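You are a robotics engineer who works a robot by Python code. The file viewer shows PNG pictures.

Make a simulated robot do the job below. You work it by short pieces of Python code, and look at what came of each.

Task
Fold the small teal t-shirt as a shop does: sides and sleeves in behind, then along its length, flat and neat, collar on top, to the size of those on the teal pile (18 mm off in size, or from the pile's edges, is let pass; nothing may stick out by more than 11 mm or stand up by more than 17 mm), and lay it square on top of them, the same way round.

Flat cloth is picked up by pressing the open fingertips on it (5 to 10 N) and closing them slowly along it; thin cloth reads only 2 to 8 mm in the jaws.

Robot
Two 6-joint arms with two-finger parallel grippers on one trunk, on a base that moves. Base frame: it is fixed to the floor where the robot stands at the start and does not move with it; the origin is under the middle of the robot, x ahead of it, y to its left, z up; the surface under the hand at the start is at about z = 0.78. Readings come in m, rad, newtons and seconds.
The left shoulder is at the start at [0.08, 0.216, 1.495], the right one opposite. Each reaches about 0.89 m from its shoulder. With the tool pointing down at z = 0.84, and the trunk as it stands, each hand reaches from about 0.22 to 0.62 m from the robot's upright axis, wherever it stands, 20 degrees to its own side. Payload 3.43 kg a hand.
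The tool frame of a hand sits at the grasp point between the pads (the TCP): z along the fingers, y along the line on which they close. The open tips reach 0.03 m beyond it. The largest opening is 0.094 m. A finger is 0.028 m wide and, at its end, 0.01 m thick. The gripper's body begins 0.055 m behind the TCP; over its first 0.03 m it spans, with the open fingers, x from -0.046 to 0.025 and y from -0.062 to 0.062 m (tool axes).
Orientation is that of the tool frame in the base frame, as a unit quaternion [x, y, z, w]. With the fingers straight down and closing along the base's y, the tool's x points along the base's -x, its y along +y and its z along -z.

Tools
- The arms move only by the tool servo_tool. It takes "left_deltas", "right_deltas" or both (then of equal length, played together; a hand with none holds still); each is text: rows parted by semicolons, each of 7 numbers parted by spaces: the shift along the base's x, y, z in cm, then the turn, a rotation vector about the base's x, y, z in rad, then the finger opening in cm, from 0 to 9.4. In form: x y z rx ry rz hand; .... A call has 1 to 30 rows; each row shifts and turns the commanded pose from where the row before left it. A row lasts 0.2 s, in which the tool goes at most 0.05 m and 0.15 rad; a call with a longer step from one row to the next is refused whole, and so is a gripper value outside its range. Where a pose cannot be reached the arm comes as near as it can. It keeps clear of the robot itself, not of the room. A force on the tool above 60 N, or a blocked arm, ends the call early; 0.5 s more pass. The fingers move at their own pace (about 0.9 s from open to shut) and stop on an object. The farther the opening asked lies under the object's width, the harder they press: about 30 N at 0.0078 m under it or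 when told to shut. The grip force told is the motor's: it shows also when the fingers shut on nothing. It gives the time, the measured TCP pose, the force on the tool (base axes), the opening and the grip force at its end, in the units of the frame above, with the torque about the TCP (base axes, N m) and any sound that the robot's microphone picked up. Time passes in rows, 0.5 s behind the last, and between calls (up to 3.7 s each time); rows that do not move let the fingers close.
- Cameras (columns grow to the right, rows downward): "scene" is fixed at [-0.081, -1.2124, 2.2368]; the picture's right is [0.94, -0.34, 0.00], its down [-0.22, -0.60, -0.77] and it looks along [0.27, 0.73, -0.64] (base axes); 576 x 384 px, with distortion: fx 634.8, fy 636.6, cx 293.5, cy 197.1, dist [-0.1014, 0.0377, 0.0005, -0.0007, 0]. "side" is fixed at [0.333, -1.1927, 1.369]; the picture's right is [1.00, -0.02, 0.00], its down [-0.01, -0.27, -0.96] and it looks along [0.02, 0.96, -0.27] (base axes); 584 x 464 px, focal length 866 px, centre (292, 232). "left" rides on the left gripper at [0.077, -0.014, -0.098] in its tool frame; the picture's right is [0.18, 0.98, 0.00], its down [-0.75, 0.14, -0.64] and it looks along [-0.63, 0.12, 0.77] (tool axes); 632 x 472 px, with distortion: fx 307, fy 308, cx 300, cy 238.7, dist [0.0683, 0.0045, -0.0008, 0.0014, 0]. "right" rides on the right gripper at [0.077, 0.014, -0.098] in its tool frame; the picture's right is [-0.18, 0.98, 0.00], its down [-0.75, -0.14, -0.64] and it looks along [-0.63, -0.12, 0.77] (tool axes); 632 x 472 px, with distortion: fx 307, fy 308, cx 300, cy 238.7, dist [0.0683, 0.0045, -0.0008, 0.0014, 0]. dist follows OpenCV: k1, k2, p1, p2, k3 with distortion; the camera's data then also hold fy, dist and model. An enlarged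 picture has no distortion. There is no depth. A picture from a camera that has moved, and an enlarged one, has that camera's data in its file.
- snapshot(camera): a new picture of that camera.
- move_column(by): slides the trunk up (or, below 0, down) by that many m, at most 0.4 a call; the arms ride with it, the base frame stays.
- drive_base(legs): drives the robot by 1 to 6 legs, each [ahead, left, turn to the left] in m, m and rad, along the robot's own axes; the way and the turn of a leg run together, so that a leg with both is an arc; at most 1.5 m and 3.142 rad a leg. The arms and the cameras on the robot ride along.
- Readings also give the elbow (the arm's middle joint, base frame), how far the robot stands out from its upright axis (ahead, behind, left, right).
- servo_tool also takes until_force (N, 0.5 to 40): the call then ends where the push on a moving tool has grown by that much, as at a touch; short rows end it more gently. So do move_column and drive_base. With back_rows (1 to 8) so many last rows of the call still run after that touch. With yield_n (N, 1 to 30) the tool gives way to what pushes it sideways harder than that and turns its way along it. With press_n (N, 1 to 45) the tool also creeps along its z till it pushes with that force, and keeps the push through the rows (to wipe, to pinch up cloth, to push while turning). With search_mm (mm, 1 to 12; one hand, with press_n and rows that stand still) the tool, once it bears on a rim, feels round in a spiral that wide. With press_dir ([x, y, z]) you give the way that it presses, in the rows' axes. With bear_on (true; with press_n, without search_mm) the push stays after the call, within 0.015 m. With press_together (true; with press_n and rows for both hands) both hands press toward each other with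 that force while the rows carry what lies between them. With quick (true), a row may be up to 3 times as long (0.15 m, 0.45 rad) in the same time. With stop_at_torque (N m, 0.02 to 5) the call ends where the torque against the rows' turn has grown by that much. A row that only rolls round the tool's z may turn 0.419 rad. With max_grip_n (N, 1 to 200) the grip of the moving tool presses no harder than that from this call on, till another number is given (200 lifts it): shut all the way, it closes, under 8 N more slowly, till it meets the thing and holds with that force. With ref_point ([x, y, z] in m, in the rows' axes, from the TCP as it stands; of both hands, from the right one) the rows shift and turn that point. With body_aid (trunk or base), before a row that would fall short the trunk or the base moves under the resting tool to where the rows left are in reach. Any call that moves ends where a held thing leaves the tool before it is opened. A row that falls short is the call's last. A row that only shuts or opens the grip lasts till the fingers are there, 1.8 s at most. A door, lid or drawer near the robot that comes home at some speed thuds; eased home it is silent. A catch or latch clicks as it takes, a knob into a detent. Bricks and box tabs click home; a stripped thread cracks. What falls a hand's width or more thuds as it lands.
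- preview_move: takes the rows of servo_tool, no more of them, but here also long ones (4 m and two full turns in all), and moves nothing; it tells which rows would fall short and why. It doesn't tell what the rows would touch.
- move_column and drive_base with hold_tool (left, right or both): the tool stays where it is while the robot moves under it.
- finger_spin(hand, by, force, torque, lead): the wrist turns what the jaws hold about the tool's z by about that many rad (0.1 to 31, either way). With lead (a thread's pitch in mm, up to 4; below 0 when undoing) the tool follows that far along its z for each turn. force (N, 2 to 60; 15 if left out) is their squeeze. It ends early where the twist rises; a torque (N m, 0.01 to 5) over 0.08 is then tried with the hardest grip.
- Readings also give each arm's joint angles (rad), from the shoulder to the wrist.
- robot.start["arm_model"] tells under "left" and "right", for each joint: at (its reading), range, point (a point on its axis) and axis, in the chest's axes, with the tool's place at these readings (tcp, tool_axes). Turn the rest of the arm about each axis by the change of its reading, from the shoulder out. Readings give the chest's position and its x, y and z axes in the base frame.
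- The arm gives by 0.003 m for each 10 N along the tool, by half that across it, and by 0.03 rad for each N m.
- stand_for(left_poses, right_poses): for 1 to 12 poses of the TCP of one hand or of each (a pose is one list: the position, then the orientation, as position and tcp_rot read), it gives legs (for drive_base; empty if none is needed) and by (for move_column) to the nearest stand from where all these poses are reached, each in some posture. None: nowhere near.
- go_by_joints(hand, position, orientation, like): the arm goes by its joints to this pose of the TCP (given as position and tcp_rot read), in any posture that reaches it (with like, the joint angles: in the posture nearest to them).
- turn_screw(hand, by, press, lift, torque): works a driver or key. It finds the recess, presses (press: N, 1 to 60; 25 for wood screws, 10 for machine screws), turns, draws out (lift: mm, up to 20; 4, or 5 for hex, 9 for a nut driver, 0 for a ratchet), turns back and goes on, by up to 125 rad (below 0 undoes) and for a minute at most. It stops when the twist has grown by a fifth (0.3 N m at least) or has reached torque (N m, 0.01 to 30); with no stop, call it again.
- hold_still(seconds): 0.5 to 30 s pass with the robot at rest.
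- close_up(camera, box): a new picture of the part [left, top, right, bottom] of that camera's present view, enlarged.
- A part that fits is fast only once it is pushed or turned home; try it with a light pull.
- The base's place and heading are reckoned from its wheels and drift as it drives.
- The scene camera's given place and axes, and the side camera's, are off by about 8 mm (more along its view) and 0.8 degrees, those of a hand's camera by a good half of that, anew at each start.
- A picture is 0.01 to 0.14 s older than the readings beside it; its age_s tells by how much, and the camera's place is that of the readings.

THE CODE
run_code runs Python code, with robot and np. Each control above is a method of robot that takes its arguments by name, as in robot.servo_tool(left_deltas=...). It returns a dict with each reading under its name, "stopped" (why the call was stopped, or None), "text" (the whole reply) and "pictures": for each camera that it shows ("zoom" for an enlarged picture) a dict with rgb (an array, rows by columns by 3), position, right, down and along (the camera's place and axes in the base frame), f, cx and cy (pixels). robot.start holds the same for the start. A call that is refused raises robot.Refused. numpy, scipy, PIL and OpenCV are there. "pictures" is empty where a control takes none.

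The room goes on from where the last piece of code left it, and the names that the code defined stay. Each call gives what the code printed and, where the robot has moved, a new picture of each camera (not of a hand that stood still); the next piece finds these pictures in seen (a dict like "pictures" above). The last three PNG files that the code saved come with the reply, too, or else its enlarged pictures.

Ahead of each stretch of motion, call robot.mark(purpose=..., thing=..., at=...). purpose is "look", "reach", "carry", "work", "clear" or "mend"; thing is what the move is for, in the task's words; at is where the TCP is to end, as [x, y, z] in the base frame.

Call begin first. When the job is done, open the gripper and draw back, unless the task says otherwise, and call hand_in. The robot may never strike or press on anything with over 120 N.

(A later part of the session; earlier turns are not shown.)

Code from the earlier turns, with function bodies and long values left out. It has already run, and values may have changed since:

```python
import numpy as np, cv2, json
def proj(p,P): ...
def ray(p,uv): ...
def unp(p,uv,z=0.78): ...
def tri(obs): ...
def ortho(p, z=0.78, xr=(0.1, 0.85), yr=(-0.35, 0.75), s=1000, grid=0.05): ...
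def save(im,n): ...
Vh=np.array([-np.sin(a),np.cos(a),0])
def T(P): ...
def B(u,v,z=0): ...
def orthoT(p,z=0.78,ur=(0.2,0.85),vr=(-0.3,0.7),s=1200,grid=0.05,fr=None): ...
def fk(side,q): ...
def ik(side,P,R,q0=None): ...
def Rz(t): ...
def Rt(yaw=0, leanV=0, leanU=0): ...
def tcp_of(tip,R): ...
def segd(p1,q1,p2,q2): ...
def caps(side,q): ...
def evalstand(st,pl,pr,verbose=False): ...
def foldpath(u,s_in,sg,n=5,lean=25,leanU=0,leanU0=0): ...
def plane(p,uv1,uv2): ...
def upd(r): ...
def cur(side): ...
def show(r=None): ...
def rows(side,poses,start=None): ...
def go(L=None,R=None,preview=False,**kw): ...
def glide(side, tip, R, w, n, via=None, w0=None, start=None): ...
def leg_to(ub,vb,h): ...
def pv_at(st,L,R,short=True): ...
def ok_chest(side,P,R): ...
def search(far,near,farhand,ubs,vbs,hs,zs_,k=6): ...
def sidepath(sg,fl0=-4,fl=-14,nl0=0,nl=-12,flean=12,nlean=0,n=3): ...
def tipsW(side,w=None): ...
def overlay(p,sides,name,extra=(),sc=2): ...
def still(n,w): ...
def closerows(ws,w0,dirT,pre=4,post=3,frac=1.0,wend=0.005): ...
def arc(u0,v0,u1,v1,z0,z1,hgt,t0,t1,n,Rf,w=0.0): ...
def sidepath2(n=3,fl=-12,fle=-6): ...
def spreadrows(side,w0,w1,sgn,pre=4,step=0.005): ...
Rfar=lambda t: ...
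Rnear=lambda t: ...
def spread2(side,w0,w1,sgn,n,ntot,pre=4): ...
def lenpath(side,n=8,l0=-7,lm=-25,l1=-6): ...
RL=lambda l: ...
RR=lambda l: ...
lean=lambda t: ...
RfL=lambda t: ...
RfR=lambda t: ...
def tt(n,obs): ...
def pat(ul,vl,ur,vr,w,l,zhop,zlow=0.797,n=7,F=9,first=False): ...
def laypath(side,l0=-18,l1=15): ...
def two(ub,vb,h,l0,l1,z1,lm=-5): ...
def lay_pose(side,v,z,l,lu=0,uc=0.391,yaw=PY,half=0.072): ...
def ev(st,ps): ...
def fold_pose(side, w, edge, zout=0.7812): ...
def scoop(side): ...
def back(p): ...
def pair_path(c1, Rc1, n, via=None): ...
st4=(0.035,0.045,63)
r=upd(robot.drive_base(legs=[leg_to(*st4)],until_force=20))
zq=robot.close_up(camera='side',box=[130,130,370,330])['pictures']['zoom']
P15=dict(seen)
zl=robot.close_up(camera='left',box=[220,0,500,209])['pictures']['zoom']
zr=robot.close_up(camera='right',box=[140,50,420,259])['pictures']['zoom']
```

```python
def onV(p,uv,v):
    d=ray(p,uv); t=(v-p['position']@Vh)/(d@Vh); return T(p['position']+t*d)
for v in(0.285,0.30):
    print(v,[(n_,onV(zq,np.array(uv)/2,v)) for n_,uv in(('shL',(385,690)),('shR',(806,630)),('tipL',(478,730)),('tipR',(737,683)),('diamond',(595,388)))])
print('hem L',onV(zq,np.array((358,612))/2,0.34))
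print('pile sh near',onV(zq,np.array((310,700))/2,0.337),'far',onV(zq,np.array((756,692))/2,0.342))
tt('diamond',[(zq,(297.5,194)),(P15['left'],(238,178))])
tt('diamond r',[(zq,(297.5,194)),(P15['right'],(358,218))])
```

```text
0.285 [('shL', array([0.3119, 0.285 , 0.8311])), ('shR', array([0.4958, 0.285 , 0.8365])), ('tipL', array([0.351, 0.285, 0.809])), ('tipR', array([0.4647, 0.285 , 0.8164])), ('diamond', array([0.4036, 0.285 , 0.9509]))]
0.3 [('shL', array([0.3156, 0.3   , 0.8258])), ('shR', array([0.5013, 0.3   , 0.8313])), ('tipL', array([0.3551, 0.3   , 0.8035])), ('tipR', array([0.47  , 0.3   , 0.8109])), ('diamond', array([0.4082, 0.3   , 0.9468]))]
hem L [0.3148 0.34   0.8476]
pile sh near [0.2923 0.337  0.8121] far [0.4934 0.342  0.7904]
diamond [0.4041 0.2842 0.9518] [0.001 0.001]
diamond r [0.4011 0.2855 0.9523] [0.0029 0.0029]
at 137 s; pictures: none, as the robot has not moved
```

```python
zq3=robot.close_up(camera='side',box=[180,230,310,310])['pictures']['zoom']
tt('hem near',[(zq,(180,306)),(zl,(205,40))])
tt('hem near b',[(zq,(179,303)),(zl,(245,58))])
print([T(unp(zl,uv,0.845)) for uv in((135,95),(205,40),(260,85))])
print([T(unp(zr,uv,0.845)) for uv in((430,80),(405,68),(370,78))])
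tt('pile diamond',[(zl,(345,208)),(zr,(243,293))])
tt('pile fold far',[(zl,(428,354)),(zr,(62,162))])
tt('pile fold near',[(zl,(598,35)),(zr,(158,430))])
```

```text
hem near [0.3146 0.3443 0.8457] [0.0022 0.0022]
hem near b [0.3184 0.3632 0.8423] [0.0021 0.0021]
[array([0.3366, 0.3213, 0.845 ]), array([0.3125, 0.3447, 0.845 ]), array([0.3238, 0.3718, 0.845 ])]
[array([0.4913, 0.3202, 0.845 ]), array([0.4973, 0.331 , 0.845 ]), array([0.495 , 0.3474, 0.845 ])]
pile diamond [0.3835 0.4496 0.8104] [0.0005 0.0005]
pile fold far [0.468  0.5475 0.8125] [0.0022 0.0022]
pile fold near [0.285  0.5366 0.812 ] [0.0006 0.0006]
at 137 s; pictures: 370_zoom.png
```

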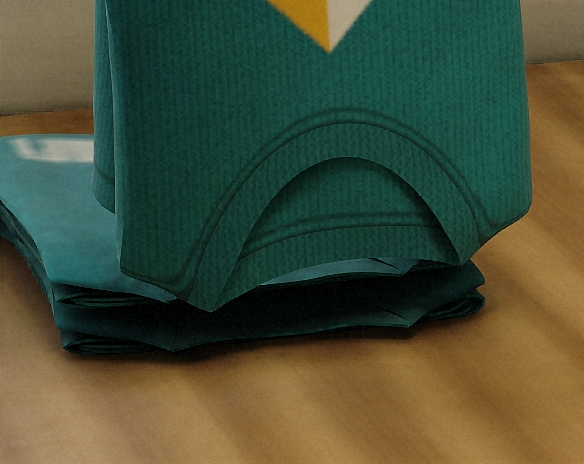

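```python
HF=0.0716
def lp(v,z,l,lu,uc,yaw=91.0): return lay_pose('left',v,z,l,lu,uc=uc,yaw=yaw,half=HF),lay_pose('right',v,z,l,lu,uc=uc,yaw=yaw,half=HF)
Lp,Rp=pair_path(*lp(0.292,1.028,0,-10,0.380),8)
pv=go(Lp,Rp,preview=True)
if 'every row' in pv['text']:
    r=go(Lp,Rp)
    zl=robot.close_up(camera='left',box=[200,0,480,209])['pictures']['zoom']
    zr=robot.close_up(camera='right',box=[140,30,420,239])['pictures']['zoom']
    zq3=robot.close_up(camera='side',box=[165,220,325,320])['pictures']['zoom']
```

```text
every row is in reach
stopped: None
left tip [0.309  0.2906 1.0284] z [ 0.174  0.007 -0.985] y [-0.017  1.     0.004] F [0.9 0.7 1.3] w 0.004 g 30.3
right tip [0.4523 0.2926 1.0279] z [ 0.178  0.001 -0.984] y [ 0.02  -1.     0.003] F [-0.6 -2.2 -0.3] w 0.0064 g 17.5
base [0.0186, 0.0562, 1.412] chest [0.0193, 0.054, 1.5045] t 139.5
at 140 s; pictures: scene, right, left, side, 373_zoom.png, 374_zoom.png, 375_zoom.png
```

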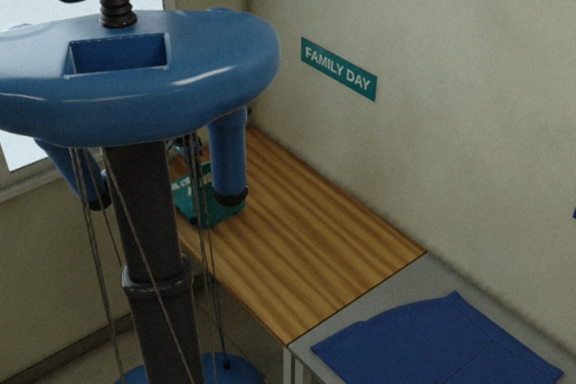

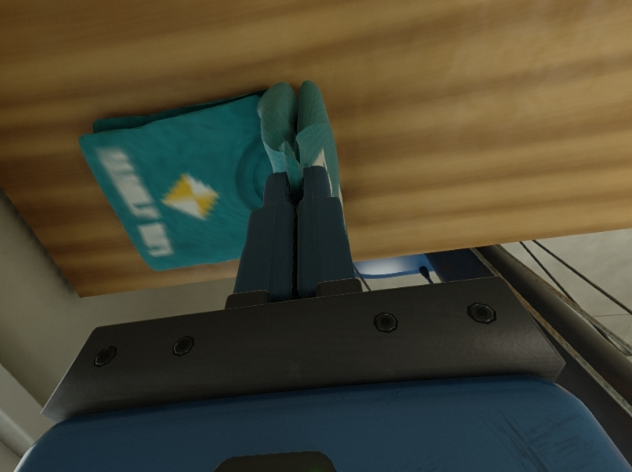

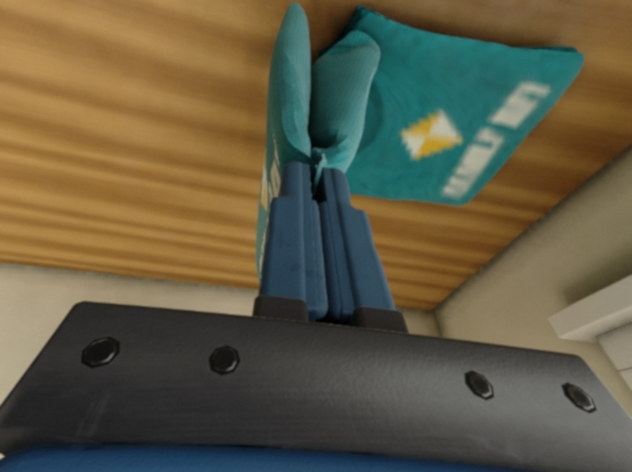

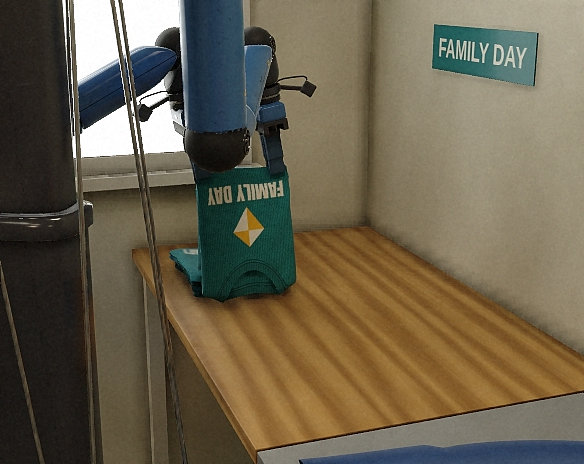

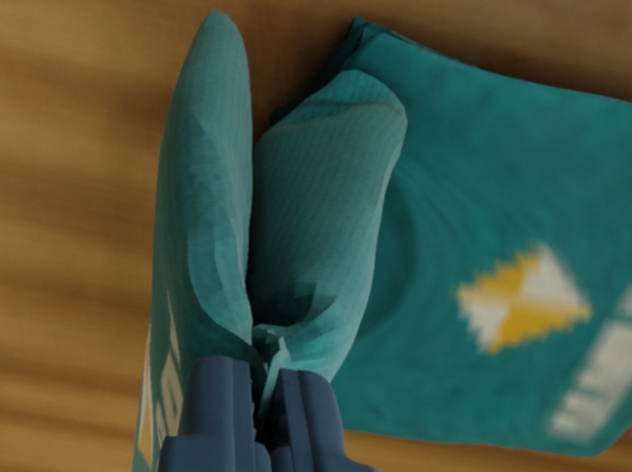

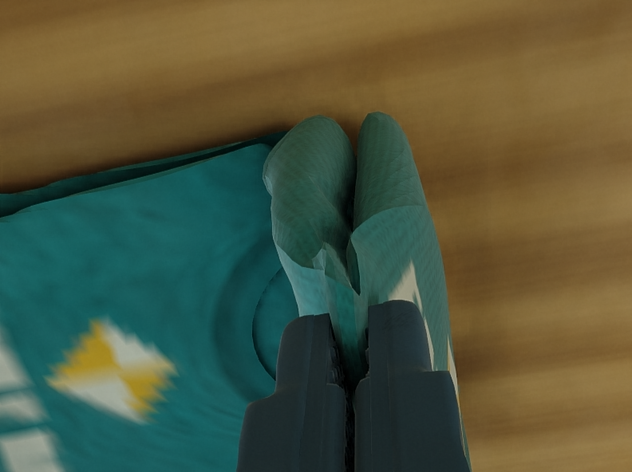

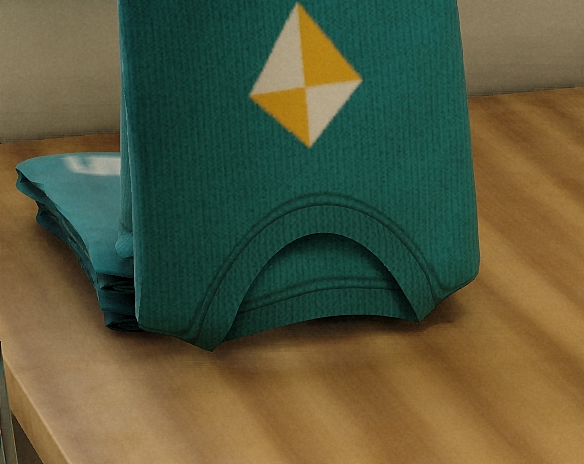

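```python
print([T(unp(zl,uv,0.815)) for uv in((345,70),(405,115),(280,125))],[T(unp(zr,uv,0.82)) for uv in((320,117),(265,175))])
def through(keys,n):
    from scipy.interpolate import CubicSpline
    K=np.array(keys,float); s=np.r_[0,np.cumsum(np.linalg.norm(np.diff(K[:,:2],axis=0),axis=1))]; s/=s[-1]; cs=CubicSpline(s,K,bc_type='natural'); L=[];R=[]
    for i in range(1,n+1):
        t=i/n; t=min(1,0.5*t+0.5*(3*t*t-2*t**3)); l_,r_=lp(*cs(t)); L.append(l_+(0.0,)); R.append(r_+(0.0,))
    return L,R
Lp,Rp=through([(0.292,1.028,0,-10,0.380,91),(0.32,1.031,0,-9.5,0.380,91),(0.355,1.028,0,-9,0.380,91),(0.39,1.012,2,-8,0.380,91)],10)
pv=go(Lp,Rp,preview=True)
if 'every row' in pv['text']:
    r=go(Lp,Rp)
    zl=robot.close_up(camera='left',box=[140,0,420,209])['pictures']['zoom']
    zr=robot.close_up(camera='right',box=[200,30,480,239])['pictures']['zoom']
    zq3=robot.close_up(camera='side',box=[165,220,325,320])['pictures']['zoom']
```

```text
[array([0.3014, 0.3291, 0.815 ]), array([0.312 , 0.3587, 0.815 ]), array([0.3264, 0.3087, 0.815 ])] [array([0.489 , 0.3107, 0.82  ]), array([0.4695, 0.3405, 0.82  ])]
every row is in reach
stopped: None
left tip [0.3073 0.3894 1.0118] z [ 0.142 -0.036 -0.989] y [-0.015  0.999 -0.039] F [ 0.2 -1.5  2.5] w 0.004 g 29.9
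right tip [0.4516 0.3915 1.0123] z [ 0.137 -0.026 -0.99 ] y [ 0.01  -1.     0.027] F [-0.4 -2.  -1. ] w 0.0064 g 17.1
base [0.0186, 0.0562, 1.412] chest [0.0192, 0.0546, 1.5045] t 142.1
at 142 s; pictures: scene, right, left, side, 379_zoom.png, 380_zoom.png, 381_zoom.png
```

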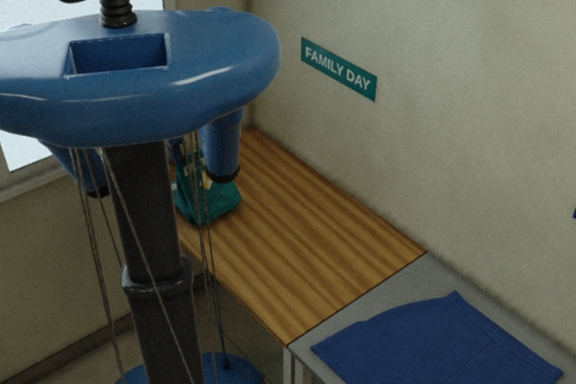

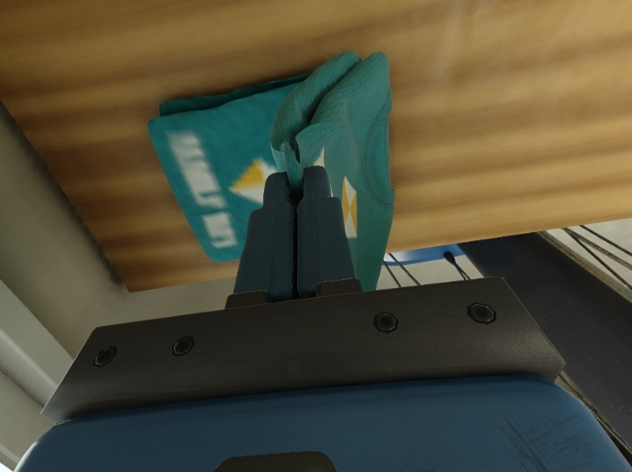

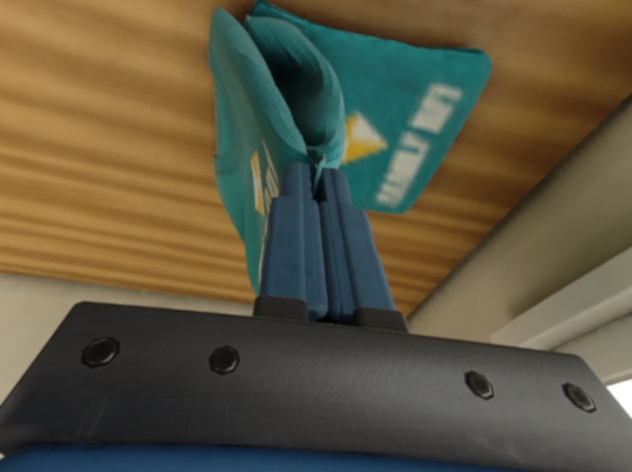

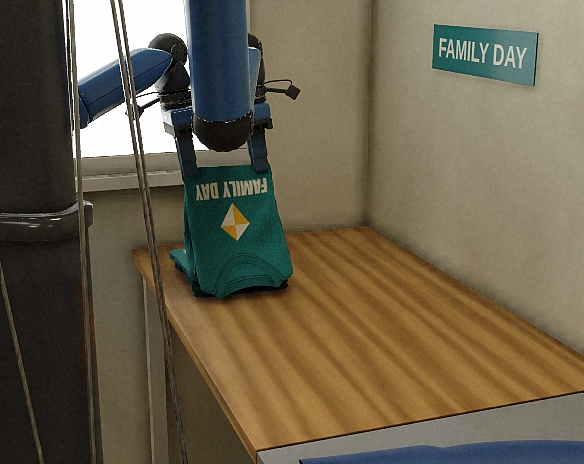

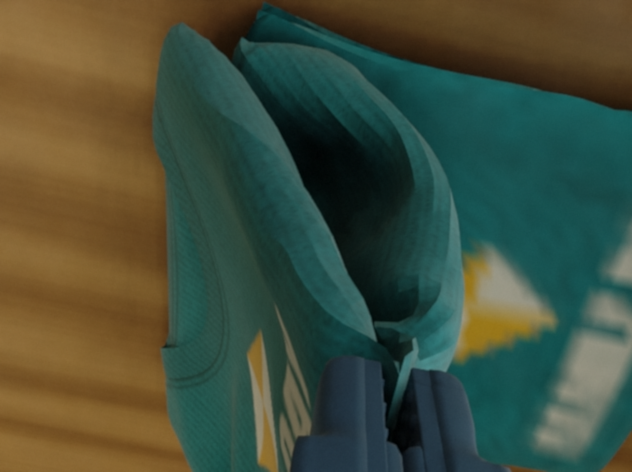

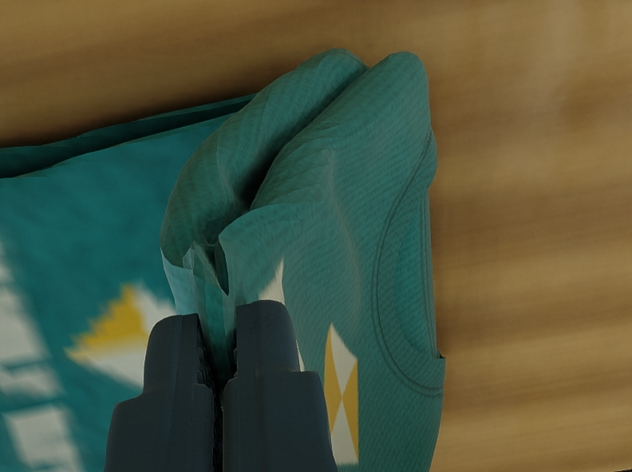

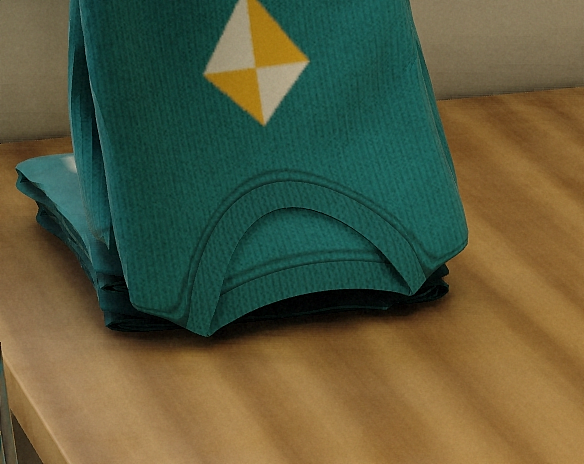

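```python
print('hem near',T(unp(zl,(243,40),0.817)),'pile hem corner',T(unp(zl,(266,4),0.803)),'sh near',T(unp(zl,(180,24),0.82)))
print('hem far',T(unp(zr,(340,49),0.825)),'sh far',T(unp(zr,(405,53),0.825)))
tt('sh near',[(zl,(180,24)),(zq3,(131,303))])
tt('sh far',[(zr,(405,53)),(zq3,(467,243))])
tt('tip near',[(zl,(158,135)),(zq3,(207,335))])
tt('tip far',[(zl,(162,348)),(zq3,(412,294))])
tt('tip near r',[(zr,(444,358)),(zq3,(207,335))])
```

```text
hem near [0.2963 0.3288 0.817 ] pile hem corner [0.2866 0.3344 0.803 ] sh near [0.2954 0.306  0.82  ]
hem far [0.4949 0.3378 0.825 ] sh far [0.4891 0.3125 0.825 ]
sh near [0.3015 0.3021 0.8043] [0.0019 0.0019]
sh far [0.4912 0.3093 0.8143] [0.003 0.003]
tip near [0.3444 0.2898 0.7877] [0.0037 0.0037]
tip far [0.4564 0.2915 0.795 ] [0.0002 0.0002]
tip near r [0.3387 0.2891 0.7876] [0.0021 0.0021]
at 142 s; pictures: none, as the robot has not moved
```

```python
Lp,Rp=through([(0.3905,1.012,2,-8,0.3795,91),(0.415,0.995,3,-7.5,0.373,91),(0.45,0.965,5,-6.5,0.373,90.5),(0.485,0.928,7,-5.5,0.375,90.2),(0.512,0.893,8,-5,0.377,90)],14)
pv=go(Lp,Rp,preview=True)
if 'every row' in pv['text']:
    r=go(Lp,Rp)
    print(ev((0.0355,0.047,62.3,1.385),[(0.512,0.893,8,-5),(0.545,0.836,10,-4),(0.555,0.836,8,-4)]))
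    zq3=robot.close_up(camera='side',box=[150,200,330,320])['pictures']['zoom']
```

```text
every row is in reach
stopped: None
left tip [0.3057 0.5121 0.8932] z [ 0.081 -0.143 -0.986] y [ 0.012  0.99  -0.142] F [ 1.8 -1.3  0.7] w 0.004 g 30.2
right tip [0.4487 0.5125 0.8932] z [ 0.086 -0.141 -0.986] y [-0.008 -0.99   0.141] F [ 0.  -3.1 -0.3] w 0.0064 g 17.2
base [0.0186, 0.0562, 1.412] chest [0.0192, 0.0547, 1.5045] t 148.2
(0.0, np.float64(0.044), np.float64(0.16))
at 148 s; pictures: scene, right, left, side, 385_zoom.png
```

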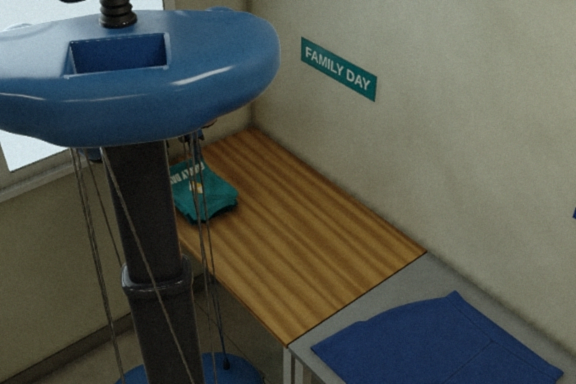

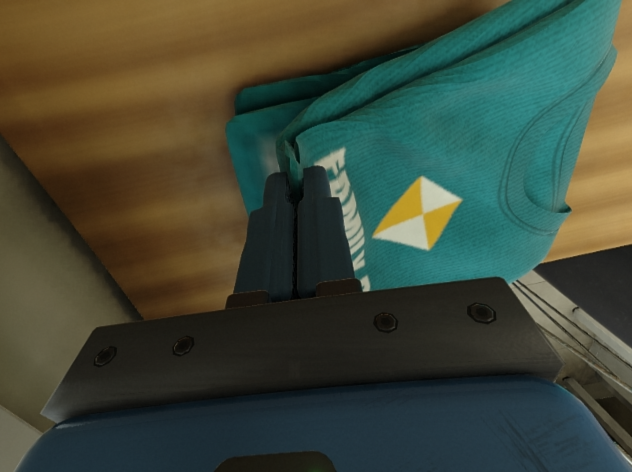

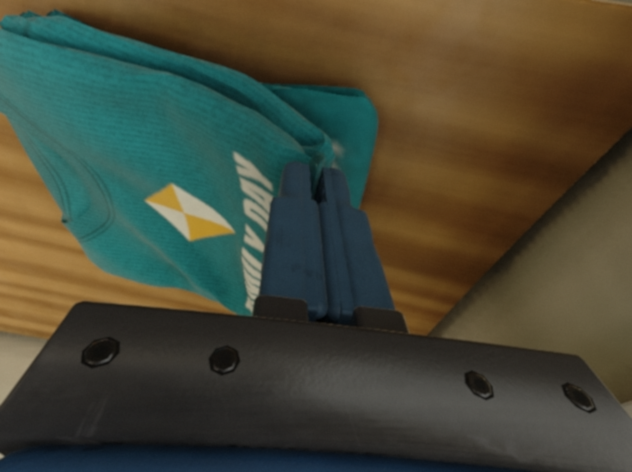

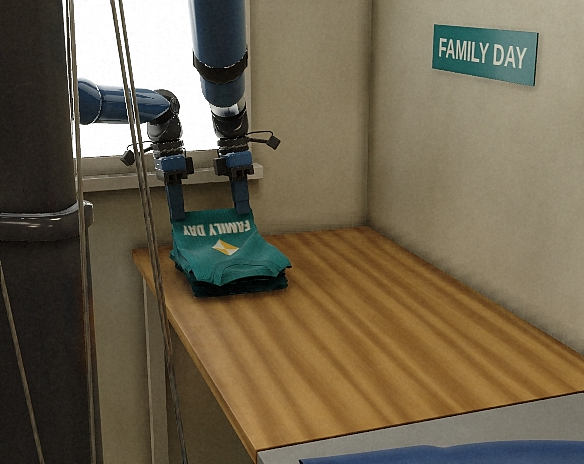

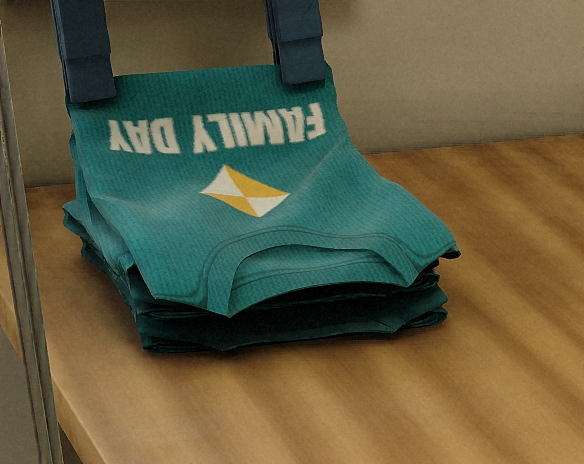

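```python
P16=dict(seen)
tt('tip near',[(P16['right'],(570,210)),(zq3,(229,316))])
tt('tip far',[(P16['left'],(62,220)),(zq3,(407,285))])
tt('diamond',[(P16['right'],(423,212)),(zq3,(243,192))])
tt('diamond l',[(P16['left'],(184,211)),(zq3,(243,192))])
save(np.hstack([orthoT(P16['left'],z=0.825,ur=(0.24,0.54),vr=(0.24,0.62),s=2000,grid=0.02),orthoT(P16['right'],z=0.825,ur=(0.24,0.54),vr=(0.24,0.62),s=2000,grid=0.02)]),'o1.png')
r=upd(robot.move_column(by=-0.125,hold_tool='both')); show(r)
```

```text
tip near [0.3361 0.2877 0.8139] [0.0027 0.0027]
tip far [0.4534 0.2937 0.8184] [0.002 0.002]
diamond [0.3867 0.4273 0.8443] [0.0001 0.0001]
diamond l [0.3853 0.4253 0.844 ] [0.0013 0.0013]
stopped: None
left tip [0.3058 0.5118 0.8944] z [ 0.082 -0.141 -0.987] y [ 0.012  0.99  -0.14 ] F [-1.   0.1 -1.1] w 0.004 g 30.0
right tip [0.4484 0.5125 0.8936] z [ 0.084 -0.139 -0.987] y [-0.008 -0.99   0.139] F [ 1.2 -2.2 -0.8] w 0.0064 g 17.7
base [0.0186, 0.0562, 1.412] chest [0.0192, 0.0541, 1.3801] t 151.2
at 151 s; pictures: scene, side, o1.png
```

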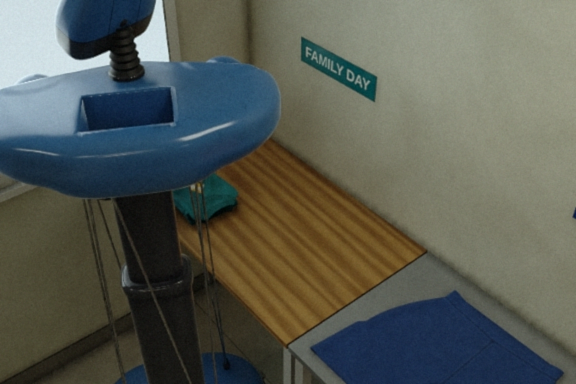

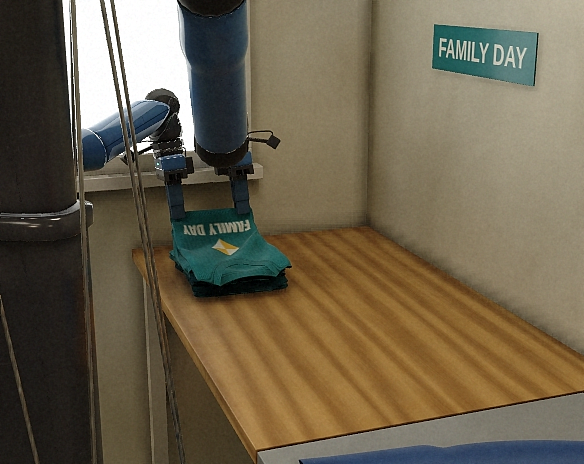

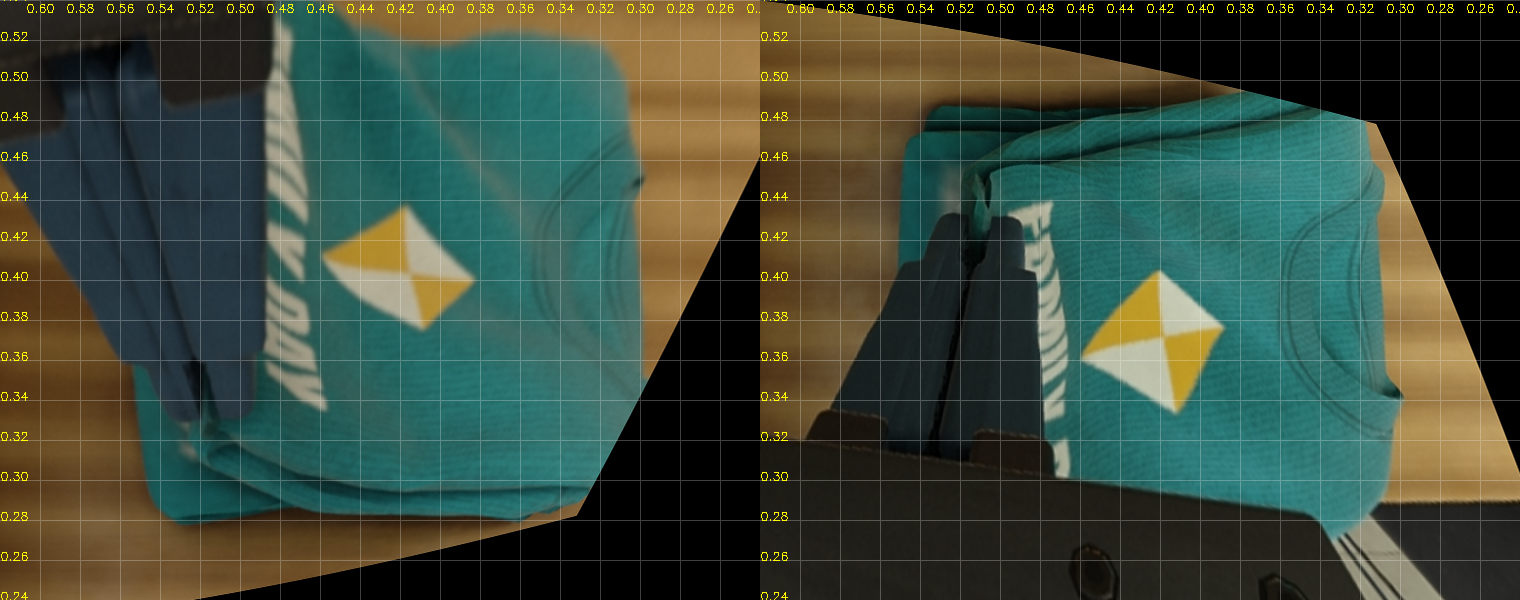

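```python
Lp,Rp=through([(0.512,0.8935,8,-5,0.377,90),(0.530,0.872,9,-4.5,0.3765,90),(0.541,0.850,10,-4,0.377,90),(0.544,0.833,11,-4,0.378,90)],9)
pv=go(Lp,Rp,preview=True)
if 'every row' in pv['text']:
    r=go(Lp,Rp)
    zq3=robot.close_up(camera='side',box=[160,215,310,315])['pictures']['zoom']
    pl=robot.snapshot(camera='left')['pictures']['left']; pr=robot.snapshot(camera='right')['pictures']['right']
    save(np.hstack([orthoT(pl,z=0.825,ur=(0.24,0.54),vr=(0.24,0.62),s=2000,grid=0.02),orthoT(pr,z=0.825,ur=(0.24,0.54),vr=(0.24,0.62),s=2000,grid=0.02)]),'o1.png'); save(zq3['rgb'],'o2.png')
```

```text
every row is in reach
stopped: None
left tip [0.3061 0.5448 0.835 ] z [ 0.073 -0.19  -0.979] y [ 0.013  0.982 -0.189] F [-0.3  0.2  7. ] w 0.004 g 30.1
right tip [0.4483 0.5448 0.8361] z [ 0.067 -0.193 -0.979] y [-0.012 -0.981  0.192] F [-1.7 -1.1  6.5] w 0.0064 g 18.5
base [0.0185, 0.0562, 1.412] chest [0.0181, 0.0527, 1.3803] t 153.6
at 154 s; pictures: scene, right, left, side, o1.png, o2.png
```

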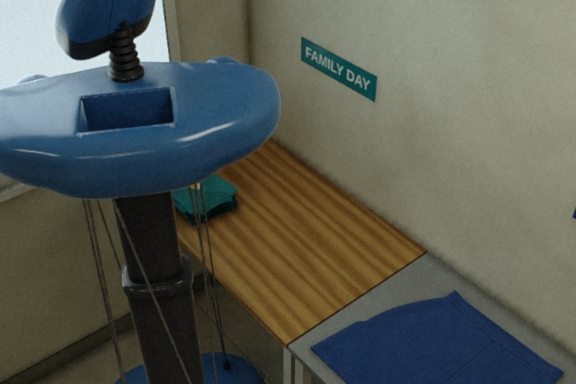

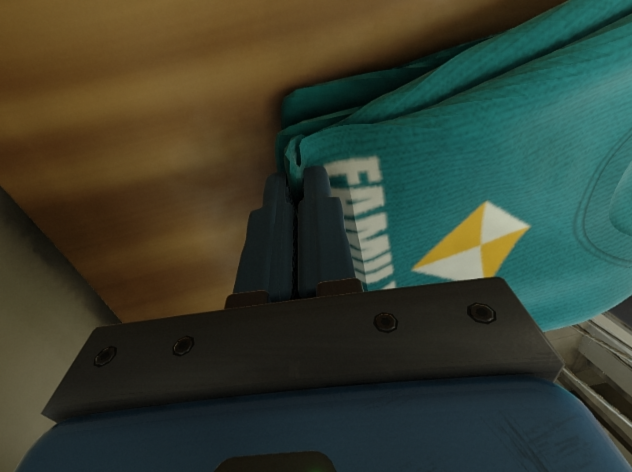

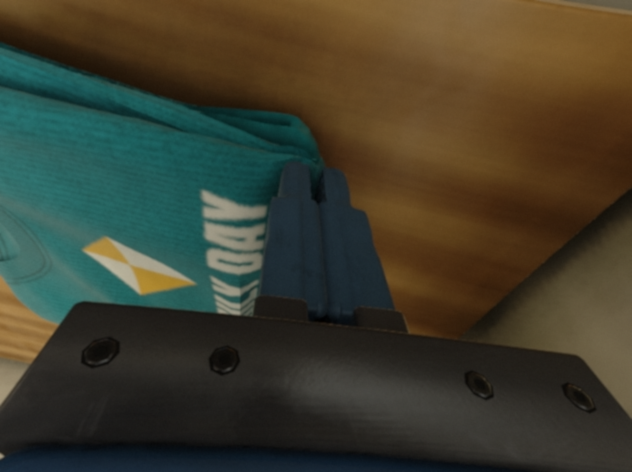

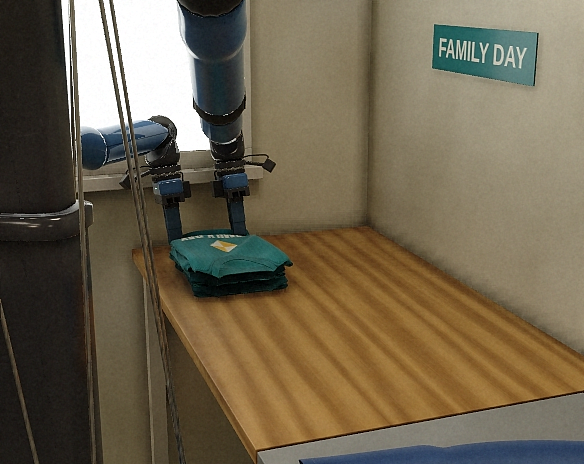

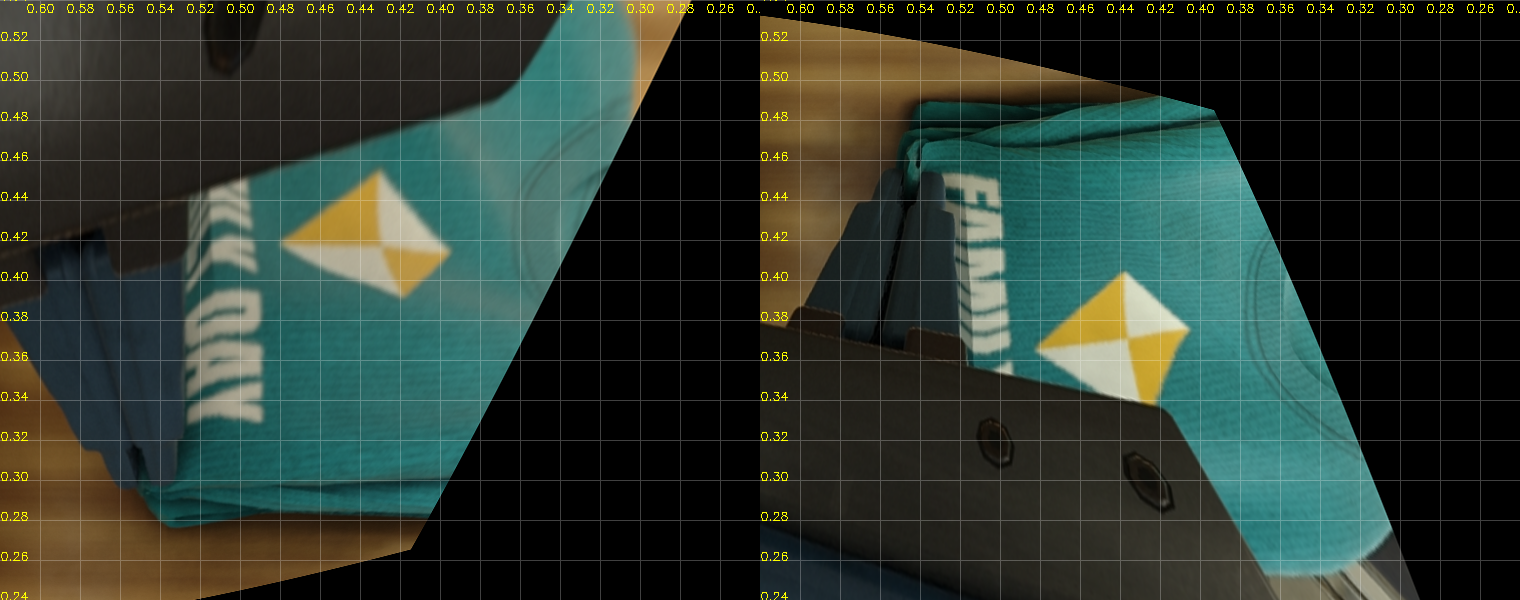

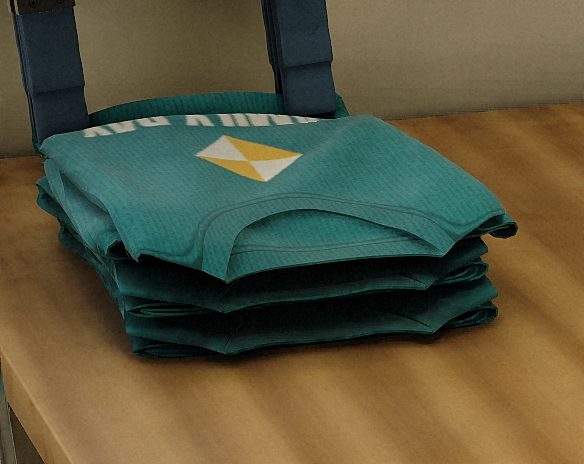

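```python
P17=dict(seen)
tt('diamond',[(P17['right'],(482,245)),(zq3,(249,160))])
tt('diamond l',[(P17['left'],(135,267)),(zq3,(249,160))])
tt('diamond lr',[(P17['left'],(135,267)),(P17['right'],(482,245))])
tt('diamond collar pt',[(P17['right'],(530,228)),(zq3,(264,182))])
tt('diamond far pt',[(P17['right'],(487,201)),(zq3,(303,154))])
for v in(0.295,0.305): print(v,[onV(zq3,uv,v) for uv in((227,283),(441,256))])
print('pile tips',[onV(zq3,uv,0.31) for uv in((225,312),(425,288))])
print('mine sh',[onV(zq3,uv,0.325) for uv in((138,252),(505,210),(517,228))],'pile sh',[onV(zq3,uv,0.338) for uv in((120,296),(487,250),(487,268))])
zsc=robot.close_up(camera='scene',box=[160,165,256,235])['pictures']['zoom']
```

```text
diamond [0.389  0.4487 0.8414] [0.0019 0.0019]
diamond l [0.3916 0.4492 0.8412] [0.0013 0.0013]
diamond lr [0.3895 0.4511 0.8442] [0.0001 0.0001]
diamond collar pt [0.3887 0.4183 0.8378] [0.0019 0.0019]
diamond far pt [0.4191 0.4501 0.8412] [0.0024 0.0024]
0.295 [array([0.3365, 0.295 , 0.8262]), array([0.448 , 0.295 , 0.8276])]
0.305 [array([0.3391, 0.305 , 0.8227]), array([0.4514, 0.305 , 0.8241])]
pile tips [array([0.339 , 0.31  , 0.8058]), array([0.4444, 0.31  , 0.8061])]
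mine sh [array([0.2991, 0.325 , 0.8372]), array([0.4931, 0.325 , 0.8381]), array([0.4997, 0.325 , 0.8276])] pile sh [array([0.2922, 0.338 , 0.8106]), array([0.4877, 0.338 , 0.8128]), array([0.4877, 0.338 , 0.8029])]
at 154 s; pictures: 395_zoom.png
```

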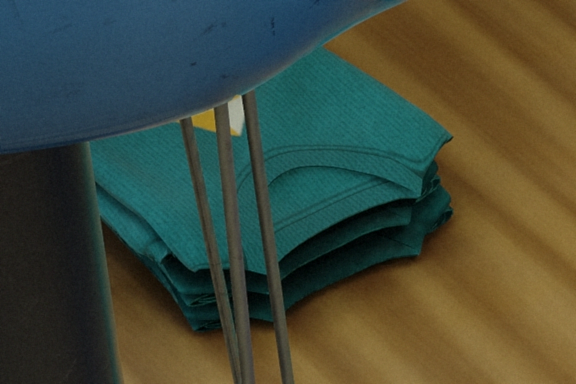

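```python
robot.mark(purpose='clear',thing='folded teal t-shirt on the pile',at=list(B(0.306,0.52,0.91)))
def RP(side,l,lu,yaw=90): return lay_pose(side,0,0,l,lu,yaw=yaw)[1]
Lp=glide('left',[0.306,0.556,0.841],RP('left',9,-4),0.028,4); Rp=glide('right',[0.4485,0.556,0.842],RP('right',9,-4),0.028,4)
Lp+=glide('left',[0.308,0.530,0.882],RP('left',0,-4),0.028,7,start=Lp[-1][:2],w0=0.028,via=[[0.306,0.562,0.88]])
Rp+=glide('right',[0.449,0.530,0.882],RP('right',0,-4),0.028,7,start=Rp[-1][:2],w0=0.028,via=[[0.4485,0.562,0.88]])
pv=go(Lp,Rp,preview=True)
if 'every row' in pv['text']:
    r=go(Lp,Rp)
    zq3=robot.close_up(camera='side',box=[160,215,310,315])['pictures']['zoom']
    zl=robot.close_up(camera='left',box=[130,40,430,264])['pictures']['zoom']
    zr=robot.close_up(camera='right',box=[200,40,500,264])['pictures']['zoom']
```

```text
every row is in reach
stopped: None
left tip [0.308  0.5288 0.8793] z [ 0.067 -0.001 -0.998] y [-0.001  1.    -0.001] F [-0.7  0.   1.9] w 0.0276 g 0.1
right tip [0.45   0.5276 0.8782] z [ 0.072 -0.008 -0.997] y [-0.007 -1.     0.007] F [-0.3 -1.4  0.6] w 0.028 g 0.0
base [0.0186, 0.0562, 1.412] chest [0.0191, 0.0539, 1.3801] t 156.2
at 156 s; pictures: scene, right, left, side, 398_zoom.png, 399_zoom.png, 400_zoom.png
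```

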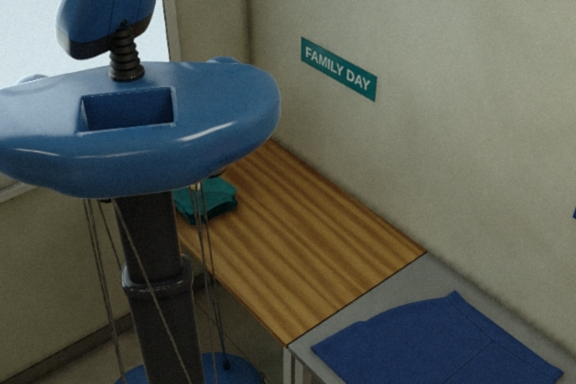

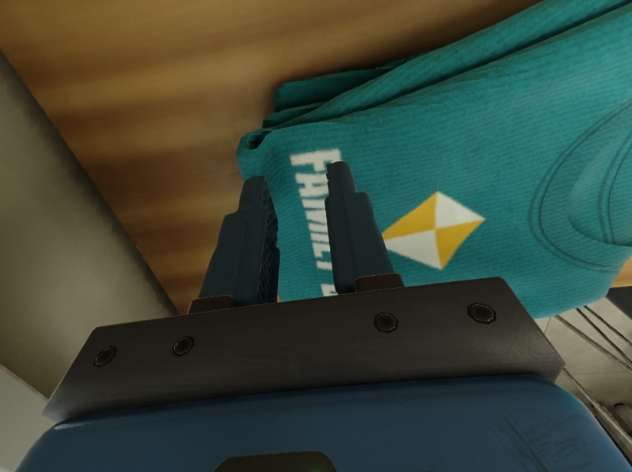

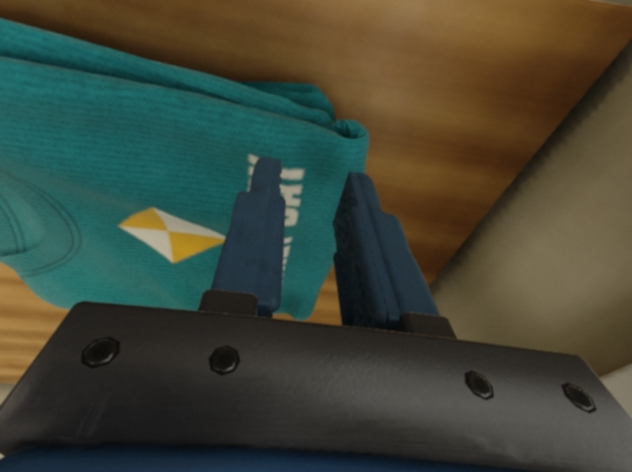

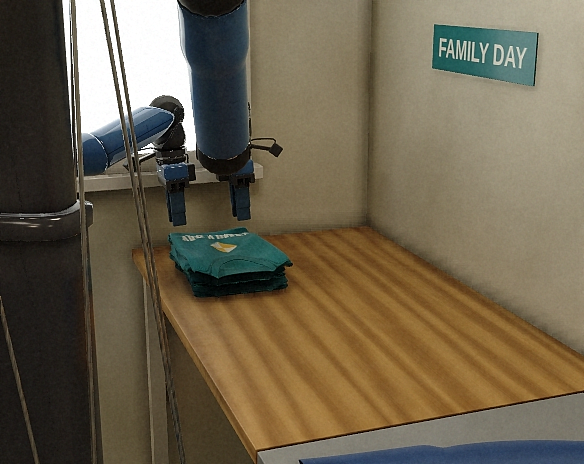

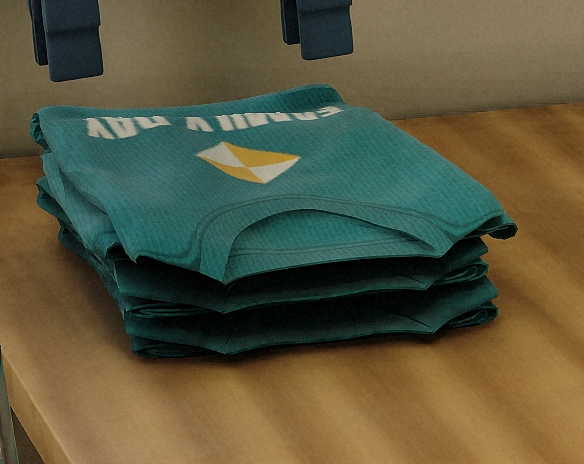

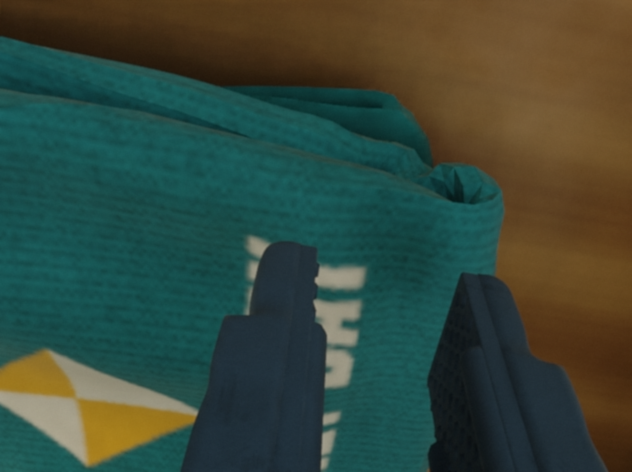

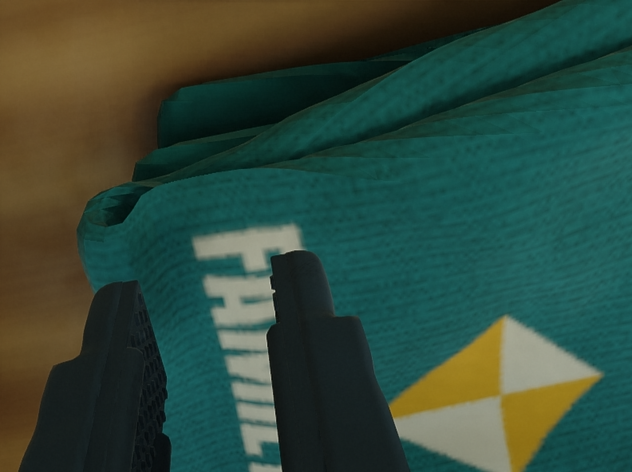

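```python
P18=dict(seen)
zA=robot.close_up(camera='side',box=[160,218,258,296])['pictures']['zoom']
zB=robot.close_up(camera='side',box=[204,218,302,296])['pictures']['zoom']
tt('fold near top',[(zl,(478,205)),(zq3,(38,113))])
tt('fold near bottom',[(zl,(455,165)),(zq3,(35,140))])
tt('fold far top',[(zr,(85,215)),(zq3,(330,86))])
tt('fold far top lr',[(zr,(82,235)),(P18['left'],(306,319))])
tt('diamond',[(zl,(78,399)),(zr,(501,396))])
tt('diamond tip',[(zl,(198,412)),(zq3,(224,142))])
tt('diamond near',[(zl,(48,350)),(zq3,(196,155))])
tt('Y end',[(zl,(366,268)),(zq3,(87,118))])
tt('F',[(zr,(193,238)),(zq3,(342,108))])
tt('F2',[(zr,(298,226)),(zq3,(343,111))])
save(np.hstack([orthoT(P18['left'],z=0.84,ur=(0.24,0.54),vr=(0.24,0.62),s=2000,grid=0.02),orthoT(P18['right'],z=0.84,ur=(0.24,0.54),vr=(0.24,0.62),s=2000,grid=0.02)]),'o1.png'); save(zA['rgb'],'o2.png'); save(zB['rgb'],'o3.png')
```

```text
fold near top [0.2961 0.5551 0.8458] [0.0025 0.0025]
fold near bottom [0.2926 0.5495 0.8322] [0.0024 0.0024]
fold far top [0.4683 0.5571 0.8461] [0.0009 0.0009]
fold far top lr [0.4635 0.5603 0.8494] [0.0013 0.0013]
diamond [0.386  0.4482 0.8401] [0.0006 0.0006]
diamond tip [0.3864 0.4866 0.8395] [0.0008 0.0008]
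diamond near [0.3602 0.4439 0.8475] [0. 0.]
Y end [0.3185 0.5311 0.8469] [0.0026 0.0026]
F [0.4616 0.5296 0.843 ] [0.0064 0.0064]
F2 [0.4577 0.5038 0.8472] [0.0029 0.0029]
at 156 s; pictures: o1.png, o2.png, o3.png
```

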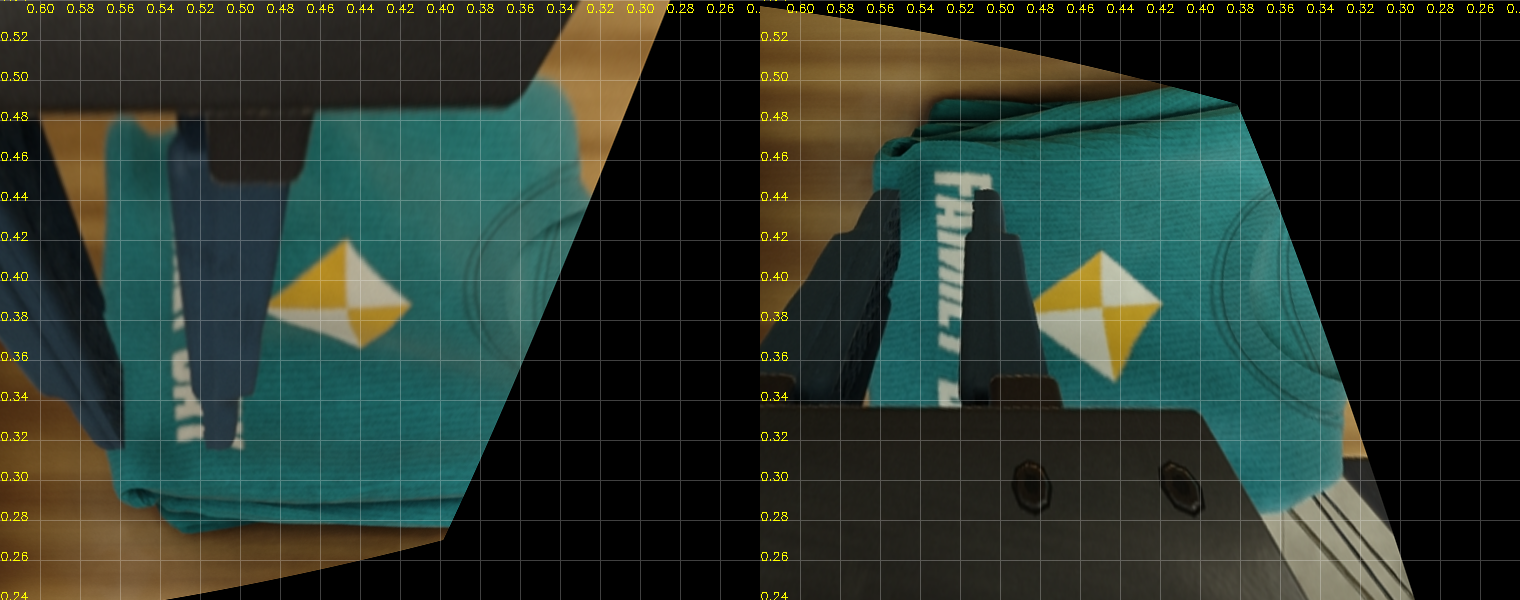

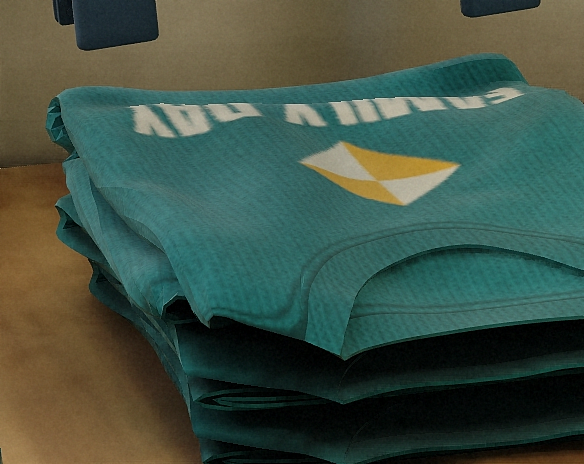

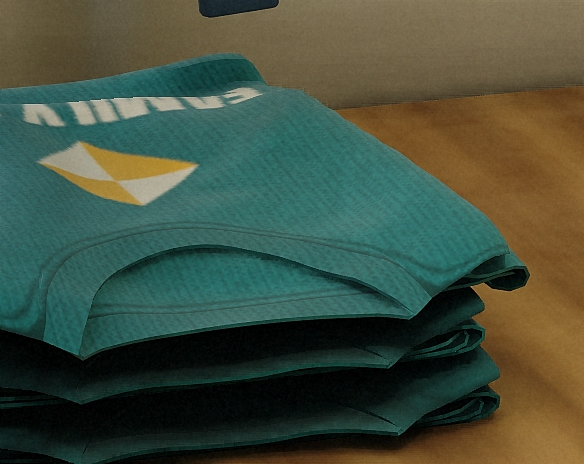

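```python
robot.mark(purpose='mend',thing='under half of the folded teal t-shirt, bulging at the sides',at=list(B(0.525,0.385,0.858)))
Lp=glide('left',[0.252,0.385,0.880],RP('left',0,-2,92),0.06,9,via=[[0.29,0.47,0.89]]); Rp=glide('right',[0.530,0.392,0.880],RP('right',0,-2,92),0.06,9,via=[[0.48,0.47,0.89]])
pv=go(Lp,Rp,preview=True)
if 'every row' in pv['text']:
    r=go(Lp,Rp)
    pl=robot.snapshot(camera='left')['pictures']['left']; pr=robot.snapshot(camera='right')['pictures']['right']
    save(np.hstack([orthoT(pl,z=0.832,ur=(0.24,0.54),vr=(0.24,0.62),s=2000,grid=0.02),orthoT(pr,z=0.832,ur=(0.24,0.54),vr=(0.24,0.62),s=2000,grid=0.02)]),'o1.png')
```

```text
every row is in reach
stopped: None
left tip [0.2521 0.3854 0.8799] z [ 0.039  0.002 -0.999] y [-0.033  0.999  0.001] F [-0.9 -0.8  0.2] w 0.0604 g 0.0
right tip [0.5301 0.3936 0.8801] z [ 0.034  0.009 -0.999] y [ 0.04  -0.999 -0.008] F [-0.4 -2.2 -0.3] w 0.0608 g 0.0
base [0.0186, 0.0562, 1.412] chest [0.0192, 0.0542, 1.3801] t 158.8
at 159 s; pictures: scene, right, left, side, o1.png
```

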